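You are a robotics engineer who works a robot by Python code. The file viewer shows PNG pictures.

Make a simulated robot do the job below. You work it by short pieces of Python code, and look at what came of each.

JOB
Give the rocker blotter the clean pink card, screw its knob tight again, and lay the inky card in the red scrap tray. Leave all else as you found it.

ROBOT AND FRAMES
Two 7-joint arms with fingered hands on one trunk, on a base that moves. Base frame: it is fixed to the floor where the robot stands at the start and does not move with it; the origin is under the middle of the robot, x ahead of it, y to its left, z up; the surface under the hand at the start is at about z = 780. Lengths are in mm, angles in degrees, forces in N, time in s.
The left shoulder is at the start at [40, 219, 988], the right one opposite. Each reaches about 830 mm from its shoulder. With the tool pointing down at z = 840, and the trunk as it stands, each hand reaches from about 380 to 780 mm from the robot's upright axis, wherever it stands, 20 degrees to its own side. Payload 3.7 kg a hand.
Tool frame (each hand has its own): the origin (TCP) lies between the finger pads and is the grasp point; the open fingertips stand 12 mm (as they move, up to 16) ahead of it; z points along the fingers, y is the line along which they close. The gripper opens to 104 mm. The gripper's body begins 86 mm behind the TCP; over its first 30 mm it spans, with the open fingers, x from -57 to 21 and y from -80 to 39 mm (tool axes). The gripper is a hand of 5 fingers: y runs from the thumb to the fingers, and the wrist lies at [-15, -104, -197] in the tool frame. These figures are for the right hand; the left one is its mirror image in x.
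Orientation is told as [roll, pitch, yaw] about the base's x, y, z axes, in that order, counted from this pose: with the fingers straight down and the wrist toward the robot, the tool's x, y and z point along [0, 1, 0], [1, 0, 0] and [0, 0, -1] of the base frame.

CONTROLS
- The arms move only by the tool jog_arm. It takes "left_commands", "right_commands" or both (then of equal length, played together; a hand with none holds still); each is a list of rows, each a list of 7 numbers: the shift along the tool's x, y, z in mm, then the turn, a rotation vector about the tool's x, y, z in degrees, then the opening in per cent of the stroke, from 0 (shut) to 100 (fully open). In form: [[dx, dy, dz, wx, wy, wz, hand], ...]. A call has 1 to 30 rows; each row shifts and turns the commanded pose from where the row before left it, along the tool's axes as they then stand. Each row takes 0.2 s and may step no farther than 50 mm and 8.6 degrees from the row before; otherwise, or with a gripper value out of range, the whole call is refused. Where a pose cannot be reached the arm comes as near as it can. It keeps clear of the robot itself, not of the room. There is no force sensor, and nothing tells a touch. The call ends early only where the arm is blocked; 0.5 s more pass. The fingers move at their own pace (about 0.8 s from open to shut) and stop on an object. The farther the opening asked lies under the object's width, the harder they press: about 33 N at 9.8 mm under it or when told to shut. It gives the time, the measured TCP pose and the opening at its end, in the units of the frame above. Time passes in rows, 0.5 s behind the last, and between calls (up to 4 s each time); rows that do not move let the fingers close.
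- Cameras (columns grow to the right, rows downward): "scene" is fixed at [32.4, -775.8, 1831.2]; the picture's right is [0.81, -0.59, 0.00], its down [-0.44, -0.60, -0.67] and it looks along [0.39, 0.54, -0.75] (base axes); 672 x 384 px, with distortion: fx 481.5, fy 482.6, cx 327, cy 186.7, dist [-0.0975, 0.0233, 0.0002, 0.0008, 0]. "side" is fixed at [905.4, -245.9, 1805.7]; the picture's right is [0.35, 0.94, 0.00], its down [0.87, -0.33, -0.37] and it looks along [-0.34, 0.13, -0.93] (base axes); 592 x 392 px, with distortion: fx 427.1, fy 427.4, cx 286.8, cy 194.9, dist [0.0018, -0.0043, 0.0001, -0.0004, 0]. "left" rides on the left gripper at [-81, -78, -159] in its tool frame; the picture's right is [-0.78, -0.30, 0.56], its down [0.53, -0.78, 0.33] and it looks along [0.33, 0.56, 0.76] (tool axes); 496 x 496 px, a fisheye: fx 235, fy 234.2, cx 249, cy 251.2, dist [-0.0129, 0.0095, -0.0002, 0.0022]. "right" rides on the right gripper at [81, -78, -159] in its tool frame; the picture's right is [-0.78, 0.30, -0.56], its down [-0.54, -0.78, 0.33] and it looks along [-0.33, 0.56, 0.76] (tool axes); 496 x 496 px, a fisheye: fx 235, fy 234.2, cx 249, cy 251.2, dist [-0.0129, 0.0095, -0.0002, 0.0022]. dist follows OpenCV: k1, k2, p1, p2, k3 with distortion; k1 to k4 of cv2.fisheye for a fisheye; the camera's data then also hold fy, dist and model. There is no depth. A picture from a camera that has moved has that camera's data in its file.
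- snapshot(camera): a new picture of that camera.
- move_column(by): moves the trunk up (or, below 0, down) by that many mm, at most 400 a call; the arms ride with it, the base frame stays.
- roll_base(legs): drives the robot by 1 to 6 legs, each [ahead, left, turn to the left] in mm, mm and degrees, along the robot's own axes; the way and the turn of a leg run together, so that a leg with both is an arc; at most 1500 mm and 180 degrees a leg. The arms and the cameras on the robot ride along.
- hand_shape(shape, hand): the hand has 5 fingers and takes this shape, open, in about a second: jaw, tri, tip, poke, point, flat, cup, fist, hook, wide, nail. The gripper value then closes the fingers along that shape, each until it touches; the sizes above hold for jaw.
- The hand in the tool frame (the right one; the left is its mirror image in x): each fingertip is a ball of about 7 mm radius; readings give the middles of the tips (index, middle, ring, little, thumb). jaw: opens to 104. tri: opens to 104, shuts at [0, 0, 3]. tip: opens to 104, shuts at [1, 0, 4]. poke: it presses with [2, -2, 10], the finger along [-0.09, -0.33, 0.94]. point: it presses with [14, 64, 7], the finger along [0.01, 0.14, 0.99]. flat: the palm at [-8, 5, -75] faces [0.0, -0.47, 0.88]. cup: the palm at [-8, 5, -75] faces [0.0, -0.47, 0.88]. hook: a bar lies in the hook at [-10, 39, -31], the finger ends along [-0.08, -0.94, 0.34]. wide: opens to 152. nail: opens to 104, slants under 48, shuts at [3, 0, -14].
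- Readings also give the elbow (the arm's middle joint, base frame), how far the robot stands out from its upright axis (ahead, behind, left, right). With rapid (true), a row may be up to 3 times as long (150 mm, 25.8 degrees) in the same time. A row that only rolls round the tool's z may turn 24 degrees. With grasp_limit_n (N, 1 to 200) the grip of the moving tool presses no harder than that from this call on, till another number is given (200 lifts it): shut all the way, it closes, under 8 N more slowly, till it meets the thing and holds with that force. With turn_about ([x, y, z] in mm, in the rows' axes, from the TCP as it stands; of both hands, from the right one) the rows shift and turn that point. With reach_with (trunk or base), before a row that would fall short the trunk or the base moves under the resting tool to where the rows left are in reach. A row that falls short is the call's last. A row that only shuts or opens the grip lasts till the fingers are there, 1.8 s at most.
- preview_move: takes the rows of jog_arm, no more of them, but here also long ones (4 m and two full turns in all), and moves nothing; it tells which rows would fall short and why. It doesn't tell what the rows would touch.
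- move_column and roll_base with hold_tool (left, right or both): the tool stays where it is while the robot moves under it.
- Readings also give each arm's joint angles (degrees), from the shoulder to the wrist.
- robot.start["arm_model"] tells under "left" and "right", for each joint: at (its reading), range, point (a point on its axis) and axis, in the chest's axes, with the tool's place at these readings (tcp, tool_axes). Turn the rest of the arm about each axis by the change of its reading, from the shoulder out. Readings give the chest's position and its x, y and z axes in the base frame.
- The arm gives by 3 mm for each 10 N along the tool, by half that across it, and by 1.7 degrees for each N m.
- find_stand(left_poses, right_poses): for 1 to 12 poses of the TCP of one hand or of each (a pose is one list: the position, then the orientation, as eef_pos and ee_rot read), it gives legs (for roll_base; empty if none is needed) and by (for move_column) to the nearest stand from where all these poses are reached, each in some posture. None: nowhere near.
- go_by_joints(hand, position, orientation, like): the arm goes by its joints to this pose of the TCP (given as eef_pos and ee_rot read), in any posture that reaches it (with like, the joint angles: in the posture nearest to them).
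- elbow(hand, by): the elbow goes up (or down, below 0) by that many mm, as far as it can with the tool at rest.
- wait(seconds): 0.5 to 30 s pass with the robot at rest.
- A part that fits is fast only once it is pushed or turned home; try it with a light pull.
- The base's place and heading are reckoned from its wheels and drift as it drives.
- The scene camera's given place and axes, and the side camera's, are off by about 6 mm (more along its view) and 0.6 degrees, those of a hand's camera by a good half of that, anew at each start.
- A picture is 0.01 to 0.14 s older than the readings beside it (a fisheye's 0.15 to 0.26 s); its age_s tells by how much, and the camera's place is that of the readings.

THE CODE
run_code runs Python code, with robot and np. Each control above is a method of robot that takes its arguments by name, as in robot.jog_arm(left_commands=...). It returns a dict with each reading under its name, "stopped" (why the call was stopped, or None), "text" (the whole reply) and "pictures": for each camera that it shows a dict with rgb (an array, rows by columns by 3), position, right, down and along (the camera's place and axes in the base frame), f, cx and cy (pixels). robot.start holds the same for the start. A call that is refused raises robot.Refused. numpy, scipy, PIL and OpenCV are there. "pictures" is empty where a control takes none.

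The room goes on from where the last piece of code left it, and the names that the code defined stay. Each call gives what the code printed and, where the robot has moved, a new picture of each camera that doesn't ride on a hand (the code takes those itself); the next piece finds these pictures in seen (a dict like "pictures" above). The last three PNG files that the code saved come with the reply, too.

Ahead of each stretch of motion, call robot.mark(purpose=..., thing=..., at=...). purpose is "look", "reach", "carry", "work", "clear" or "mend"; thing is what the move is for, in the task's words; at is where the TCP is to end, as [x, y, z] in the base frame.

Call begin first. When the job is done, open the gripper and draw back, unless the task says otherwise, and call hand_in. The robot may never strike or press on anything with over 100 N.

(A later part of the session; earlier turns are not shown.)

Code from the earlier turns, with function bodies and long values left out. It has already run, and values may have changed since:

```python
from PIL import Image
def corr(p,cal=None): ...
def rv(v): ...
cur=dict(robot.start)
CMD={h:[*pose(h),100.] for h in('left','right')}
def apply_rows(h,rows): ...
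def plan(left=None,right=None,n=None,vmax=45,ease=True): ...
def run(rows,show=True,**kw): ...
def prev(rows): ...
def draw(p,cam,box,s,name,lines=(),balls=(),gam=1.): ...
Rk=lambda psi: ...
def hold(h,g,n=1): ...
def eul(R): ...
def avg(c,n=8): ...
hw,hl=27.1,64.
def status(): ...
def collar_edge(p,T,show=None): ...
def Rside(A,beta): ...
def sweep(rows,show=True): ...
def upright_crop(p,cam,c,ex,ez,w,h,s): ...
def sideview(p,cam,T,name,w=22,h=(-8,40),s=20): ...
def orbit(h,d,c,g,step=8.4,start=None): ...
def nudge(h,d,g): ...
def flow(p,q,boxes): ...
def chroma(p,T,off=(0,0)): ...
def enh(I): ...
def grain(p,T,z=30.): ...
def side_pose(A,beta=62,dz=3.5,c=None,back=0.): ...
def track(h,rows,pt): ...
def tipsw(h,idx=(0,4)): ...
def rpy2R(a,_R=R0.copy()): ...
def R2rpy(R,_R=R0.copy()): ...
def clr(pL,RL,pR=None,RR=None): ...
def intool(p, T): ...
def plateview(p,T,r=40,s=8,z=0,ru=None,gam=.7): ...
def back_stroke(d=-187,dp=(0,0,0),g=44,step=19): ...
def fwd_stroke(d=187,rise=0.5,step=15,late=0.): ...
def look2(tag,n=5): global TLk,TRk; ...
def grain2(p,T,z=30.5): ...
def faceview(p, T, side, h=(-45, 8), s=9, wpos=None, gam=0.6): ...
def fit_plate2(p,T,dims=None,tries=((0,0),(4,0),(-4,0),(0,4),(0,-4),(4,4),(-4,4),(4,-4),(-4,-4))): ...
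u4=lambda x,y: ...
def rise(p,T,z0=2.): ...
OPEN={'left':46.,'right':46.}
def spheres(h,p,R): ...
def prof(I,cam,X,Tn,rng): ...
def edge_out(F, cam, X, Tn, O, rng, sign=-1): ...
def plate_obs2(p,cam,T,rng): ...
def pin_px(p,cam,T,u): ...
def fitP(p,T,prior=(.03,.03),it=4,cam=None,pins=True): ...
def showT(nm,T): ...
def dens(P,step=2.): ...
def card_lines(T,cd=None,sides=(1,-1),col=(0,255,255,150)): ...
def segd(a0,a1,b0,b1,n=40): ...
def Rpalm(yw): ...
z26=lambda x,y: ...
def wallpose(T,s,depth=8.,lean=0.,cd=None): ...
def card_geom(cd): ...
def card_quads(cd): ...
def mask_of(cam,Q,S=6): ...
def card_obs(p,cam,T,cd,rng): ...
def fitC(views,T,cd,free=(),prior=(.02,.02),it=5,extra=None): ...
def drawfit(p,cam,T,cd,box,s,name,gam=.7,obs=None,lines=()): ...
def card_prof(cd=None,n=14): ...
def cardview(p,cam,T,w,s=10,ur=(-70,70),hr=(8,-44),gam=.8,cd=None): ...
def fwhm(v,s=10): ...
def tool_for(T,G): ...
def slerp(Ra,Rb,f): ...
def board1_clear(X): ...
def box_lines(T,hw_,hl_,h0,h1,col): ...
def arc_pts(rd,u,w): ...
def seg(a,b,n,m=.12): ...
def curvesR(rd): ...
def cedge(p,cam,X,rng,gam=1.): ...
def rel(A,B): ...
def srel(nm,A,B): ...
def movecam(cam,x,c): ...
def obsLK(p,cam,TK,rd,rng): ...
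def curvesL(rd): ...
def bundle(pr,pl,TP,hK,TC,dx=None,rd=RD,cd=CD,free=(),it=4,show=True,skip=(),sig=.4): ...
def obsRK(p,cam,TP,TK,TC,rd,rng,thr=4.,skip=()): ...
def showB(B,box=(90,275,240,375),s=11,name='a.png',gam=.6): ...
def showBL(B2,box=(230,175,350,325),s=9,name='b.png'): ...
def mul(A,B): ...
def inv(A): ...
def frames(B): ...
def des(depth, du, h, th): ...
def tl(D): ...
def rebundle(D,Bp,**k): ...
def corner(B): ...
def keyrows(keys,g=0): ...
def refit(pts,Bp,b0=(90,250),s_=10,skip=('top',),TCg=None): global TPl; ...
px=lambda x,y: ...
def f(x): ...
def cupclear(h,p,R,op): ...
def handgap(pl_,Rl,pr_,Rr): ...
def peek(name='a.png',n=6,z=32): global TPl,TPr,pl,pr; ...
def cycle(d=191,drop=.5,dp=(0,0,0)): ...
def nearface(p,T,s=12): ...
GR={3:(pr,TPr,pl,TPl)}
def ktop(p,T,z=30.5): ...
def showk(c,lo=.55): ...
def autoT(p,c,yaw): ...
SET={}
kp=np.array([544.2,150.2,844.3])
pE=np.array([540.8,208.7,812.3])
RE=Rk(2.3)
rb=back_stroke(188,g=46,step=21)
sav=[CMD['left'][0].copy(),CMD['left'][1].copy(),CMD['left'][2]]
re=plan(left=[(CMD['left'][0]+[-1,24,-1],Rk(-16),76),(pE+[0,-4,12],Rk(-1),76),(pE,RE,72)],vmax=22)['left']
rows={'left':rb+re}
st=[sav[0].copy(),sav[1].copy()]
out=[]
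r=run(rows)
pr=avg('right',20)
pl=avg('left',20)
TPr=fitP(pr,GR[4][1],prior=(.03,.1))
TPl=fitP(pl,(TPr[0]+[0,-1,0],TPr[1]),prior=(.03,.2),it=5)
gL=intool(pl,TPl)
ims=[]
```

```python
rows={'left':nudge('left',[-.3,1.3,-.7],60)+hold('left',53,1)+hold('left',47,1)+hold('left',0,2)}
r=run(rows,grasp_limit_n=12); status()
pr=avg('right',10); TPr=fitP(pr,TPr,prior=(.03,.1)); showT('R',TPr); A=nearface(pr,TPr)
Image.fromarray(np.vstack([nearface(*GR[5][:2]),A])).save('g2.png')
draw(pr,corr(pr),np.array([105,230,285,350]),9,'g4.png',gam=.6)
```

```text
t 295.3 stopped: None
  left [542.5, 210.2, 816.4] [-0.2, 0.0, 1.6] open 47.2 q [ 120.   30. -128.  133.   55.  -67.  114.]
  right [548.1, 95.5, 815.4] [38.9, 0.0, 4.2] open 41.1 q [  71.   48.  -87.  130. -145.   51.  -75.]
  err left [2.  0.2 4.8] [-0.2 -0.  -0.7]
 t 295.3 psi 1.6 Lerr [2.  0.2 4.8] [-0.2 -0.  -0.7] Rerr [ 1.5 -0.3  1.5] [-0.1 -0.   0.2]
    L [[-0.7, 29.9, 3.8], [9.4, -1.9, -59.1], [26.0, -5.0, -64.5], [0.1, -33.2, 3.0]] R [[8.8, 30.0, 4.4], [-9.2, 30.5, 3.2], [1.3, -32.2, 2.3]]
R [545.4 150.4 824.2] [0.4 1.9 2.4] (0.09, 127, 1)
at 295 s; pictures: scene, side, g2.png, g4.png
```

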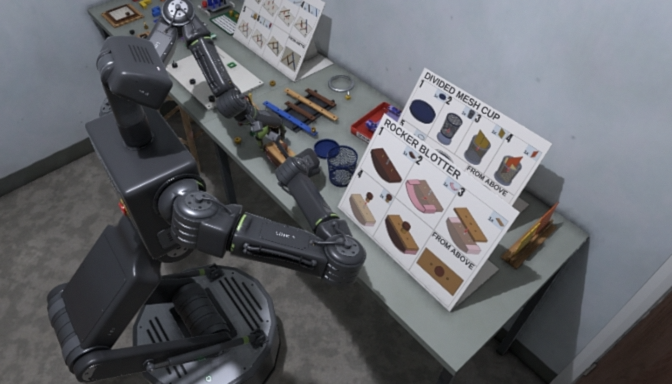

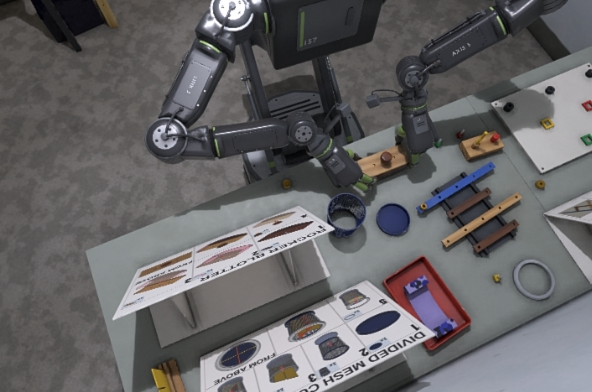

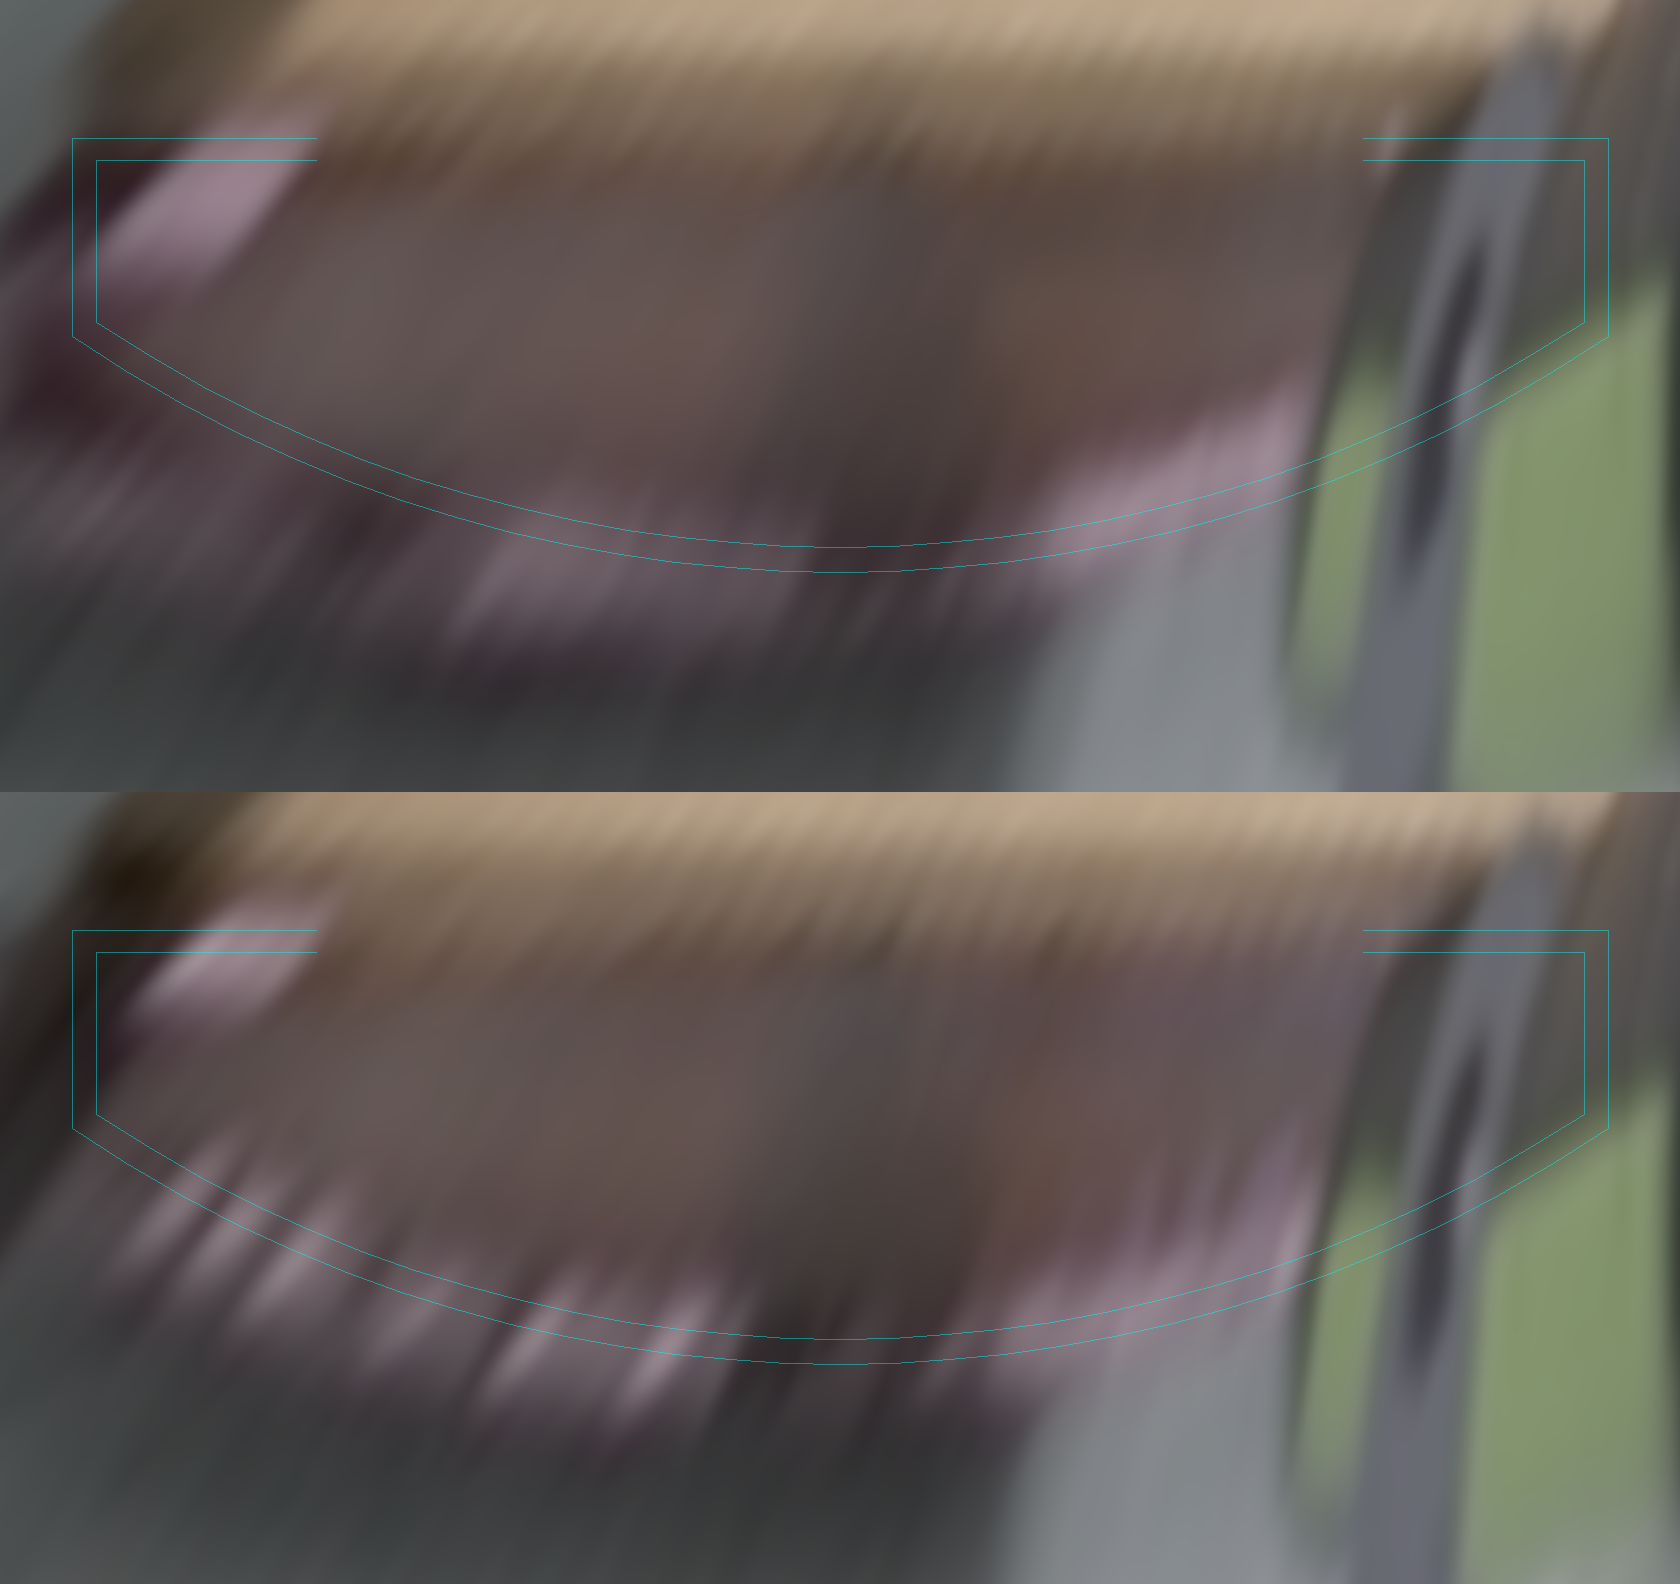

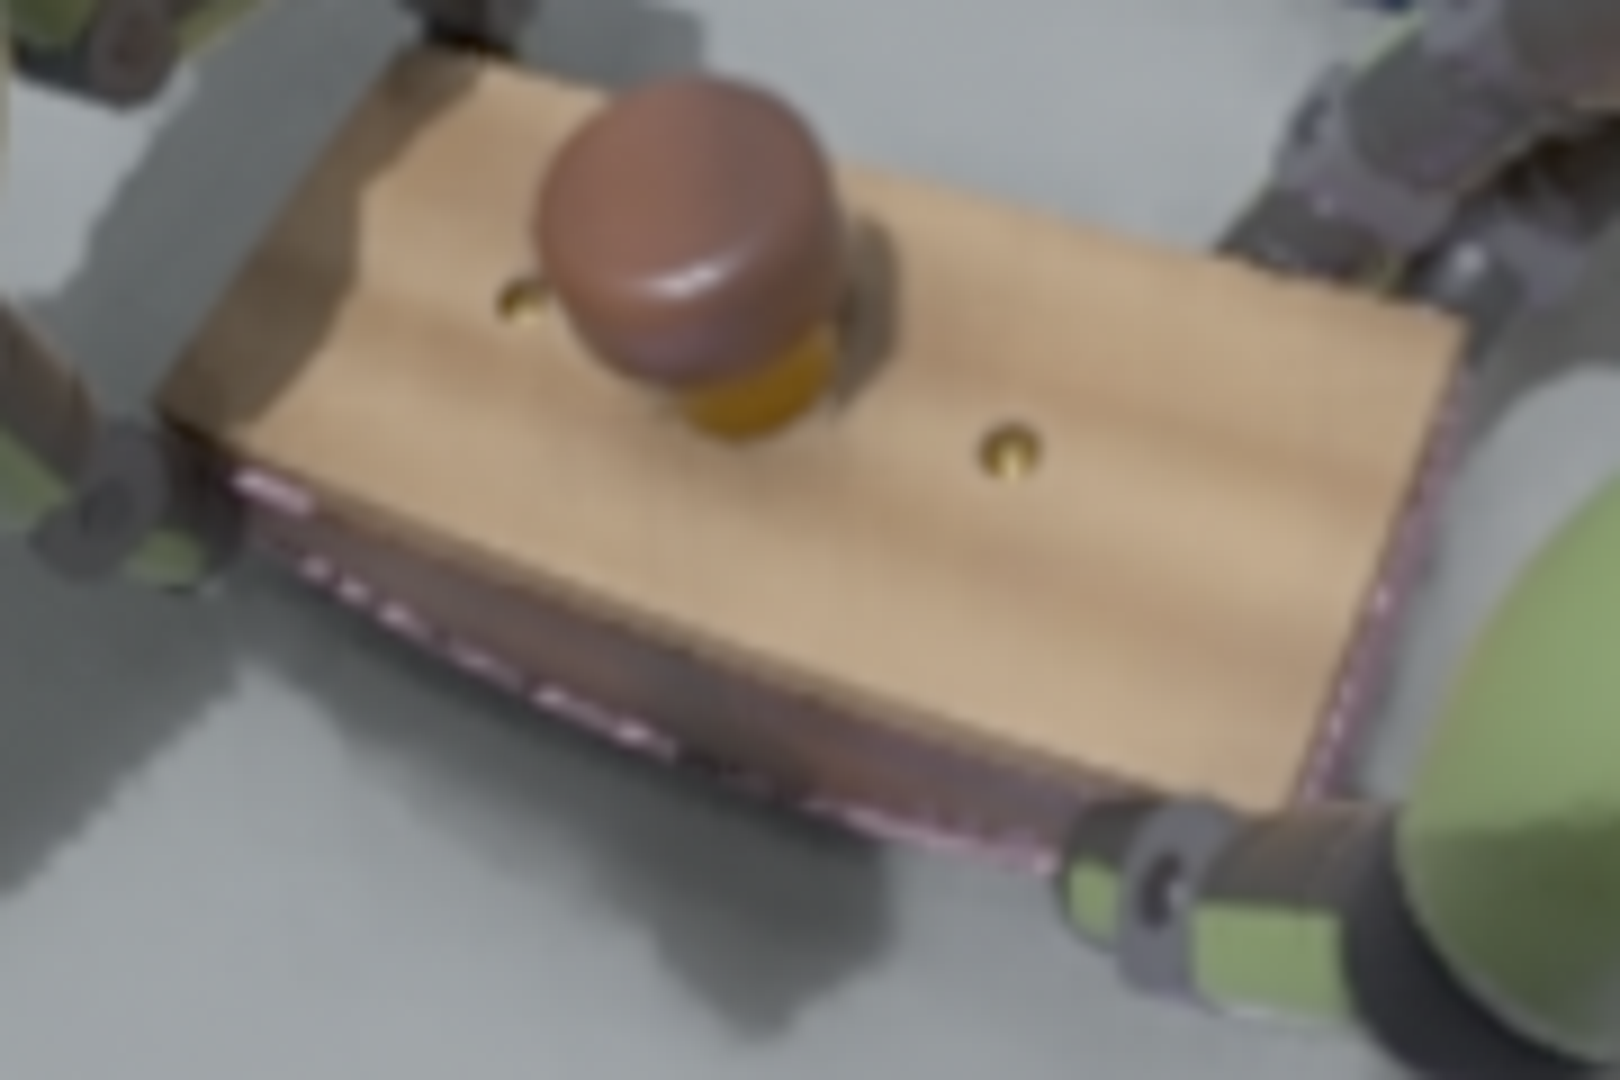

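```python
r=run({'left':hold('left',0,3)},grasp_limit_n=28); status()
pr=avg('right',14); TPr=fitP(pr,TPr,prior=(.03,.1)); showT('R',TPr); A2=nearface(pr,TPr)
Image.fromarray(np.vstack([A,A2])).save('g2.png')
pl=avg('left',10)
Image.fromarray(np.hstack([np.array(draw(p,corr(p),np.array(bx),6,None,gam=.6)) for p,bx in[(pl,(225,190,380,360)),(pr,(105,200,285,370))]])).save('g5.png')
```

```text
t 296.1 stopped: None
  left [542.6, 210.4, 816.3] [-0.3, 0.1, 1.7] open 42.0 q [ 120.   30. -128.  133.   55.  -67.  114.]
  right [548.1, 95.4, 815.5] [38.9, 0.0, 4.2] open 41.1 q [  71.   48.  -87.  130. -145.   51.  -75.]
  err left [2.1 0.4 4.7] [-0.3  0.1 -0.6]
 t 296.1 psi 1.7 Lerr [2.1 0.4 4.7] [-0.3  0.1 -0.6] Rerr [ 1.5 -0.4  1.6] [-0.1 -0.   0.2]
    L [[-1.2, 29.4, 4.3], [9.2, -1.4, -57.5], [24.7, -3.5, -64.9], [0.3, -31.0, 3.3]] R [[8.8, 30.0, 4.4], [-9.2, 30.5, 3.2], [1.3, -32.2, 2.3]]
R [545.3 150.1 824.2] [0.3 1.7 2.6] (0.1, 127, 1)
at 296 s; pictures: scene, side, g2.png
```

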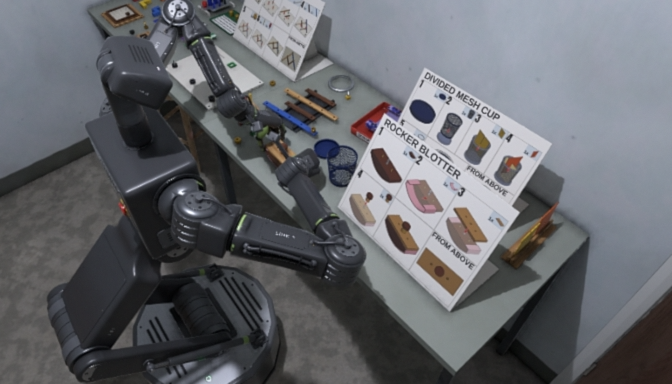

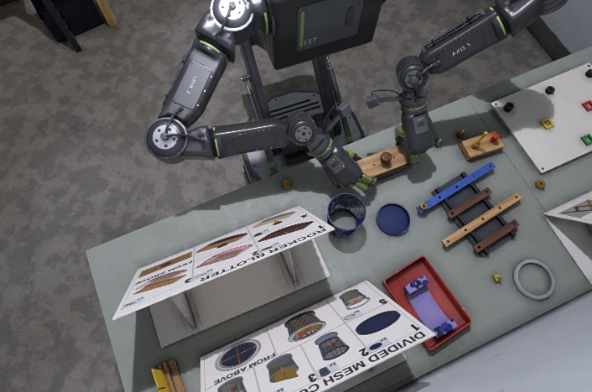

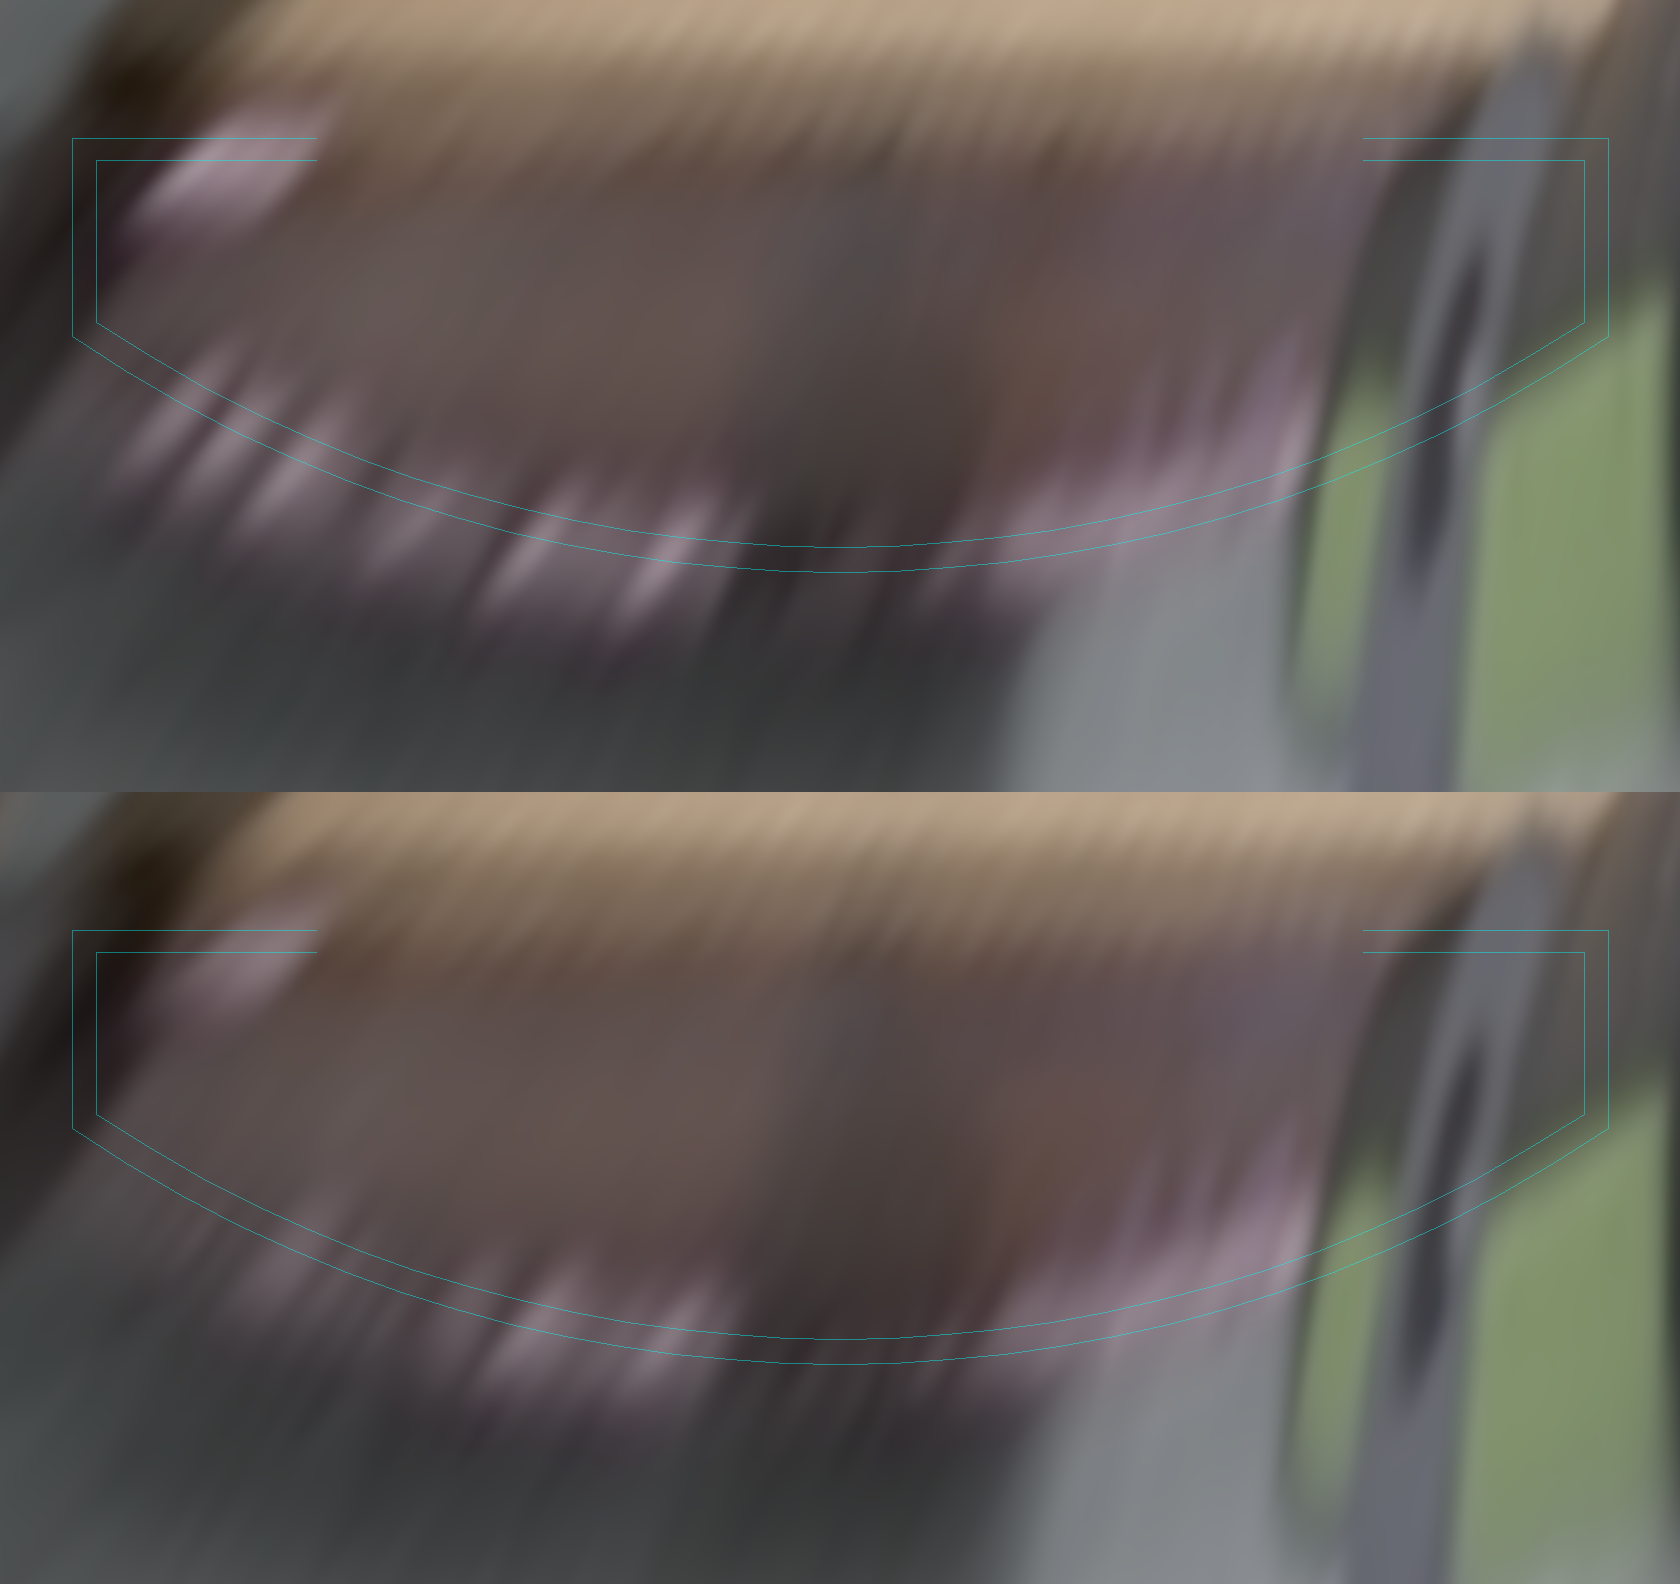

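```python
pl=avg('left',20); TPl=fitP(pl,(TPr[0]+[0,-1,0],TPr[1]),prior=(.03,.2),it=5); showT('L',TPl); gL=intool(pl,TPl)
print('left tips in plate',[rel(gL,(np.array(cur['left_fingertips'][i],float),np.eye(3)))[0].round(1) for i in(0,4)]); print('by right cam',[rel(TPr,(v,np.eye(3)))[0].round(1) for v in tipsw('left')])
print('right tips',[rel(intool(pr,TPr),(np.array(cur['right_fingertips'][i],float),np.eye(3)))[0].round(1) for i in(0,1,4)])
print('left cam in plate',(TPl[1].T@(corr(pl)['position']-TPl[0])).round(0))
Image.fromarray(np.vstack([nearface(pl,TPl),A2])).save('h1.png')
draw(pl,corr(pl),np.array([225,190,390,360]),8,'h2.png',gam=.6)
```

```text
L [544.1 150.8 824.1] [0.4 1.5 2.8] (0.1, 127, 2)
left tips in plate [array([ 29.6,  56.8, -12.7]), array([-30.8,  59.5, -13.3])]
by right cam [array([ 29.8,  58.7, -11.7]), array([-30.6,  61.1, -12.3])]
right tips [array([ 30.5, -42.7,  -4.9]), array([ 31.7, -57.5, -15.1]), array([-31.4, -51.7,  -9.7])]
left cam in plate [-80. -20. 151.]
at 296 s; pictures: h1.png, h2.png
```

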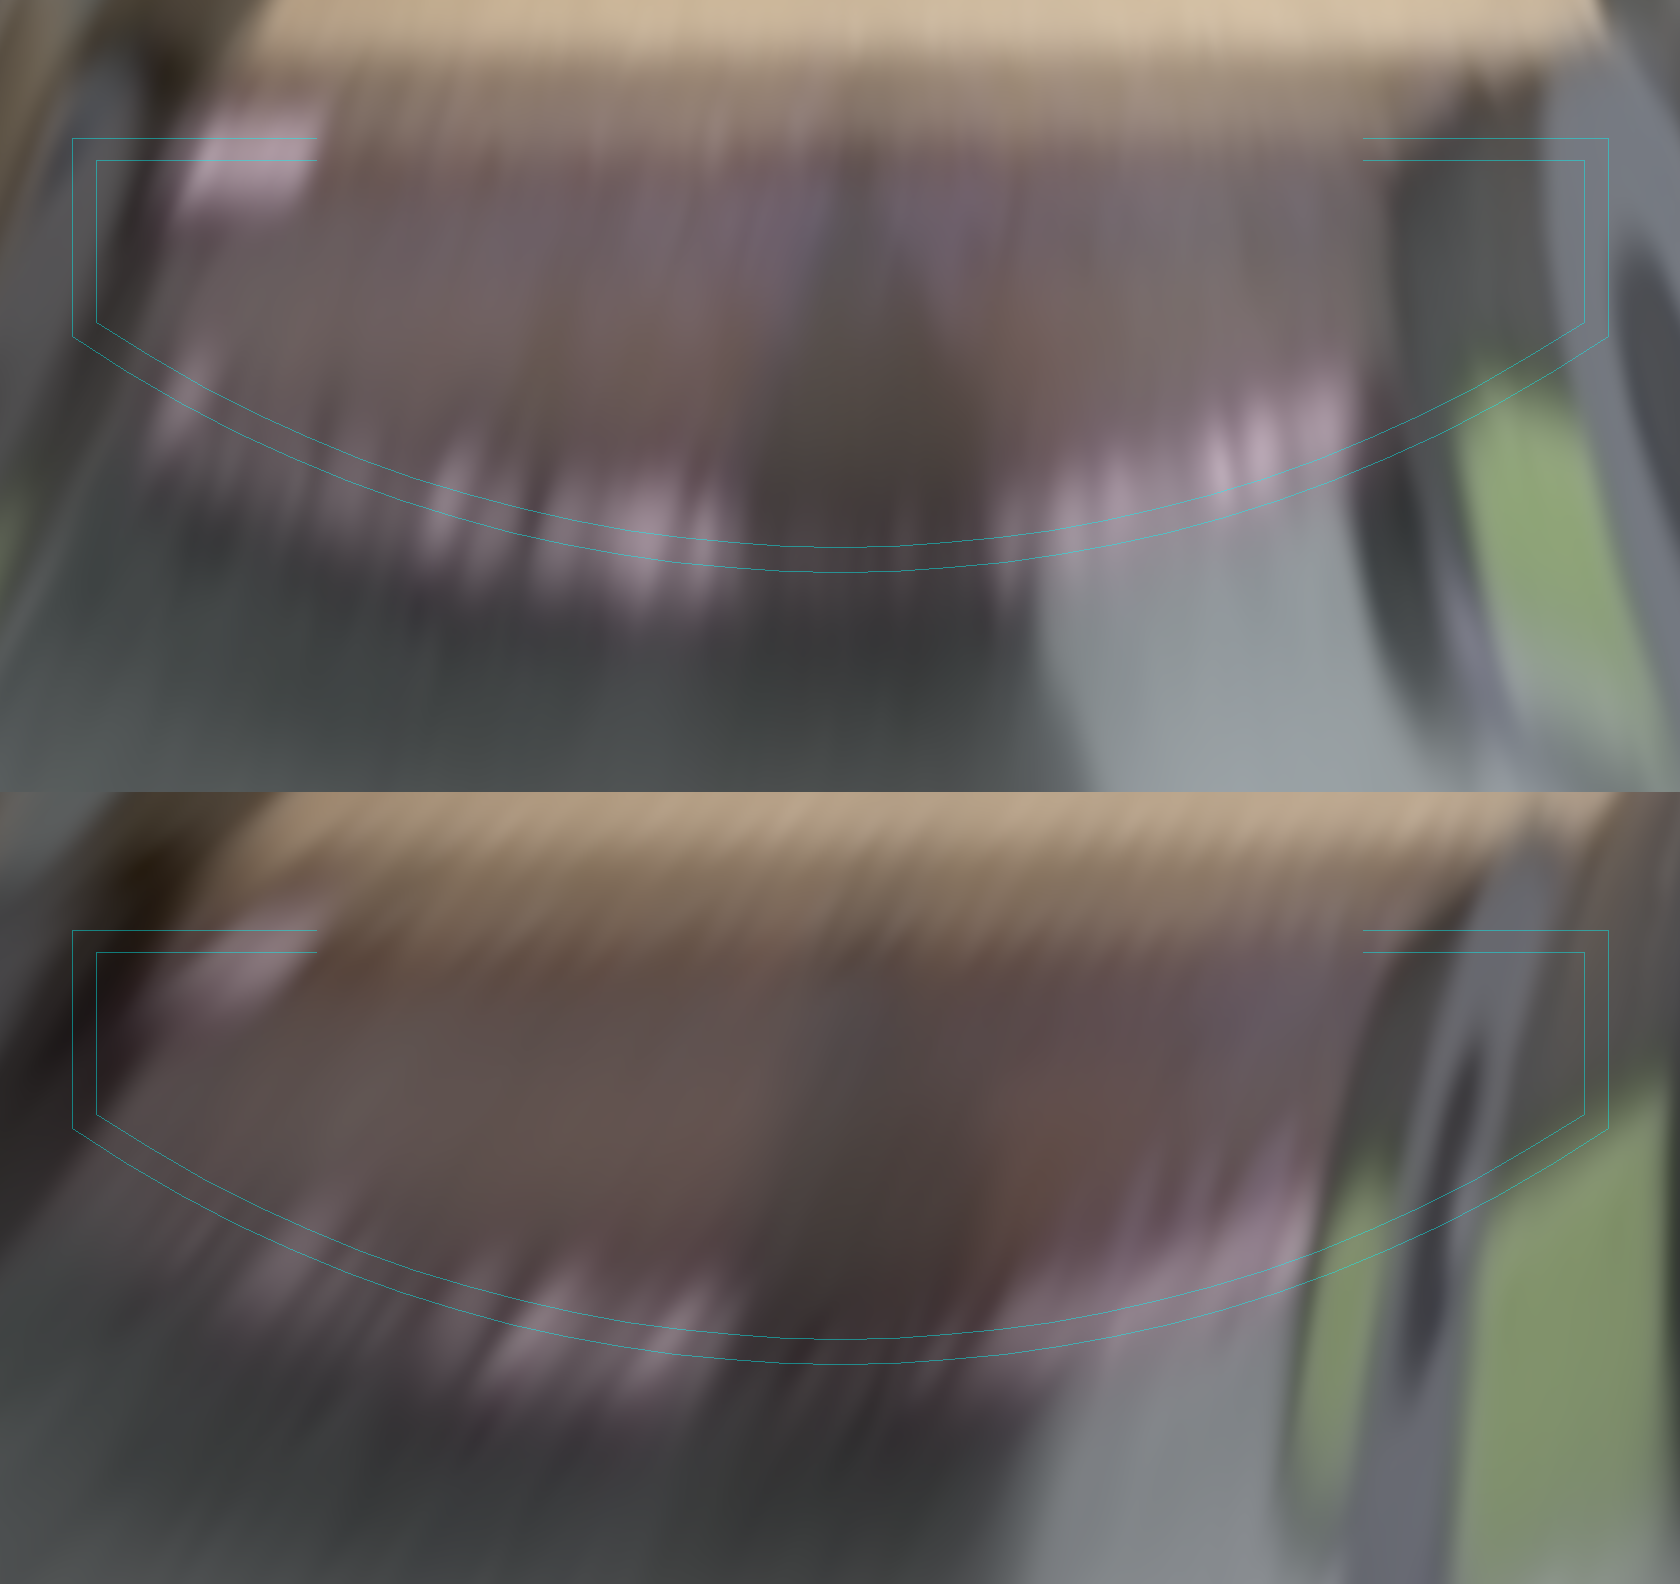

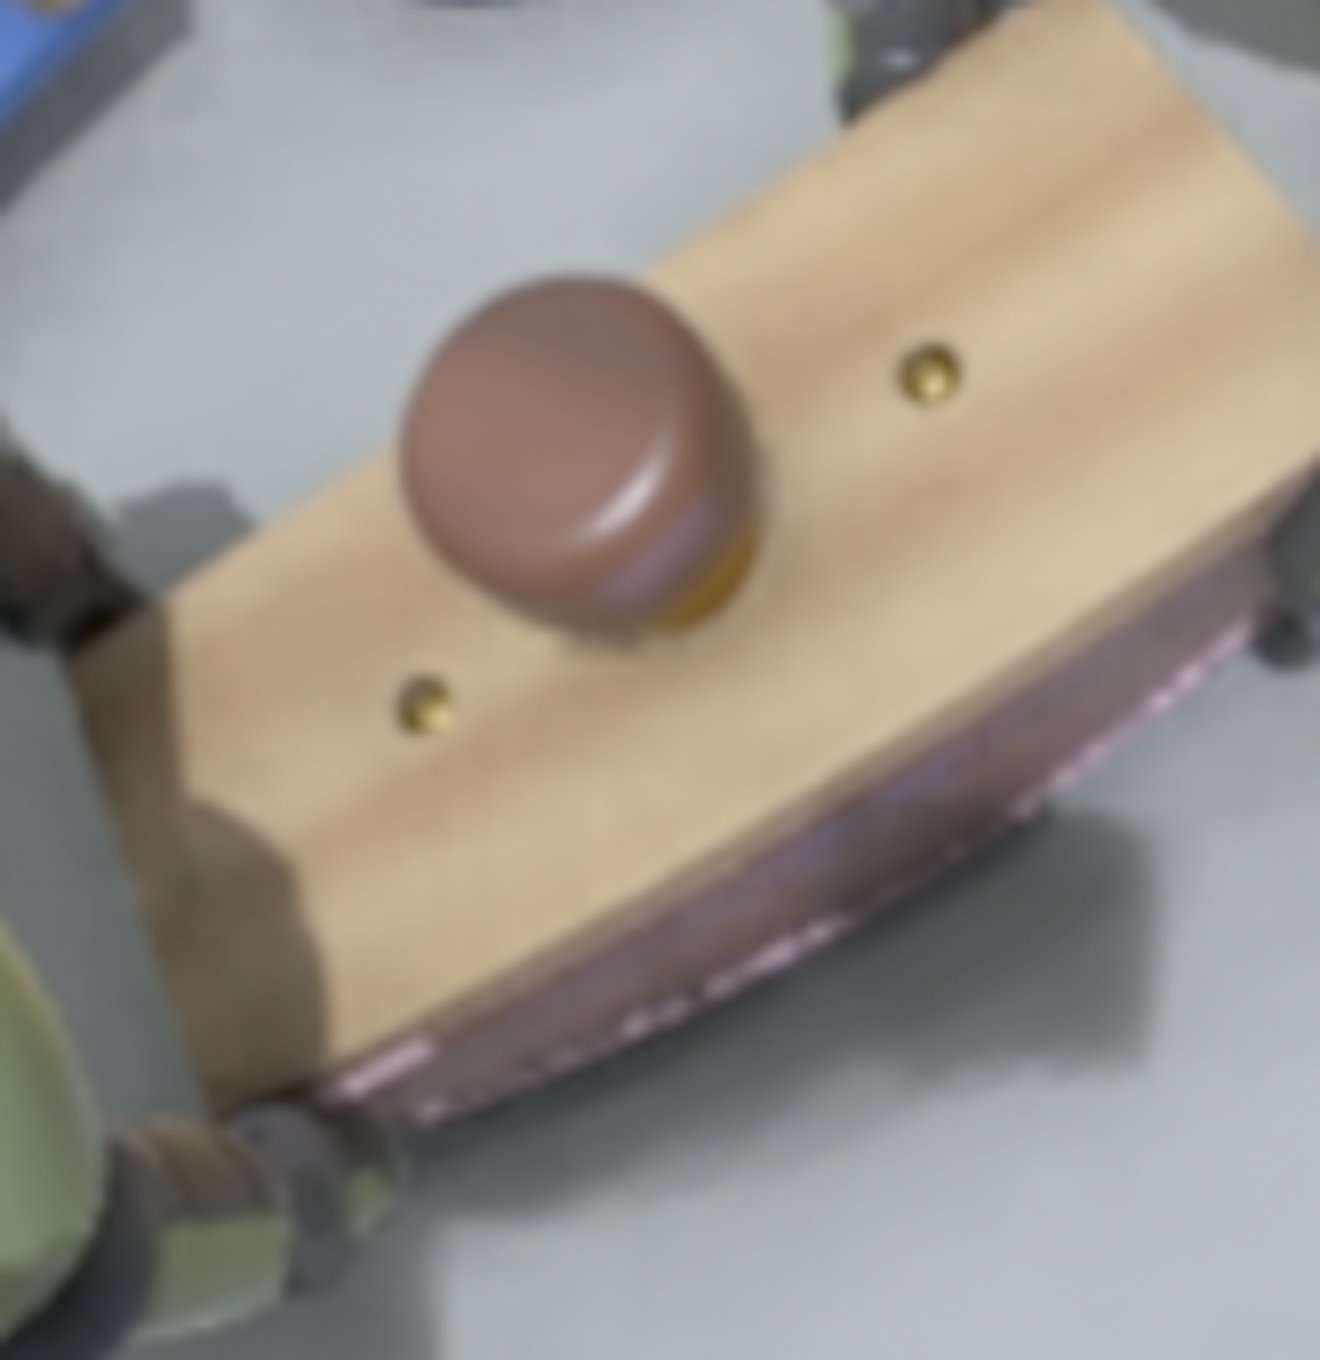

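```python
Tcl=mul((pE,RE),intool(GR[5][2],GR[5][3])); print(Tcl[0].round(1),eul(Tcl[1]).round(1),(Tcl[0]+Tcl[1]@[0,0,23]).round(1))
kp=np.array([544.2,150.0,843.8]); p0=CMD['left'][0].copy()
rl=hold('left',62,1)+plan(left=[(p0+[0,-4,14],Rk(0),68),(kp+[-1,26,0],Rk(-14),62),(kp,Rk(-24),42)],vmax=22)['left']
rows={'left':rl}; OPEN['left']=70; sweep(rows); print(np.round(rl,1))
robot.mark(purpose='reach',thing='blotter knob',at=[float(x) for x in kp])
r=run(rows,grasp_limit_n=16); status(); peek('h3.png',n=10,z=30)
Image.fromarray(np.vstack([A2,nearface(pr,TPr)])).save('h1.png')
```

```text
[544.4 150.5 818.7] [-0.   1.5  3. ] [545.  150.5 841.7]
closest hands (16.5, 5, 'tipI', 'tipI')
{('left', 'cam'): (960, 0, [460.0, 123.0, 982.0]), ('left', 'wrist'): (961, 0, [436.0, 221.0, 1009.0]), ('left', 'palm'): (875, 0, [530.0, 225.0, 917.0]), ('left', 'litmcp'): (870, 0, [569.0, 258.0, 882.0])}
[[  0.    0.    0.    0.    0.    0.   62. ]
 [ -6.1  -0.2 -16.8   0.   -0.    3.5  67.5]
 [-13.3   1.6 -11.4   0.    0.    6.5  64.7]
 [-14.8   3.4  -4.    0.    0.    6.5  61.5]
 [-15.8   4.8   0.    0.    0.    6.5  48.5]
 [ -8.2   3.4   0.    0.    0.    3.3  42. ]]
t 298.4 stopped: None
  left [544.1, 149.8, 848.5] [0.1, 0.2, -24.2] open 46.2 q [ 123.   28. -124.  128.   60.  -50.   89.]
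  right [548.1, 95.5, 815.6] [39.2, 0.0, 4.2] open 41.2 q [  71.   48.  -87.  129. -145.   51.  -75.]
  err left [-0.1 -0.2  4.7] [ 0.2  0.1 -0.2]
 t 298.4 psi -24.2 Lerr [-0.1 -0.2  4.7] [ 0.2  0.1 -0.2] Rerr [ 1.5 -0.3  1.7] [0.2 0.  0.2]
    L [[-0.3, 29.3, 3.7], [9.6, -4.4, -47.0], [25.5, -6.3, -54.8], [0.1, -31.5, 3.1]] R [[8.8, 30.0, 4.4], [-9.2, 30.5, 3.2], [-0.1, -32.5, 3.3]]
plate R [544.8 149.9 825.3] [-0.7  2.4  2.4] (0.1, 98, 1)
  right tool in plate [  1.7 -52.7  -9.6] rise (-1.2, -0.31)
plate L [543.4 147.3 823.8] [-0.8  1.6  2. ] (0.09, 82, 1)
  knob in left command space [544.4 149.5 844.8] TCP [544.2 150.  843.8]
[-0.5 -1.  22.5]
at 298 s; pictures: scene, side, h3.png, h1.png
```

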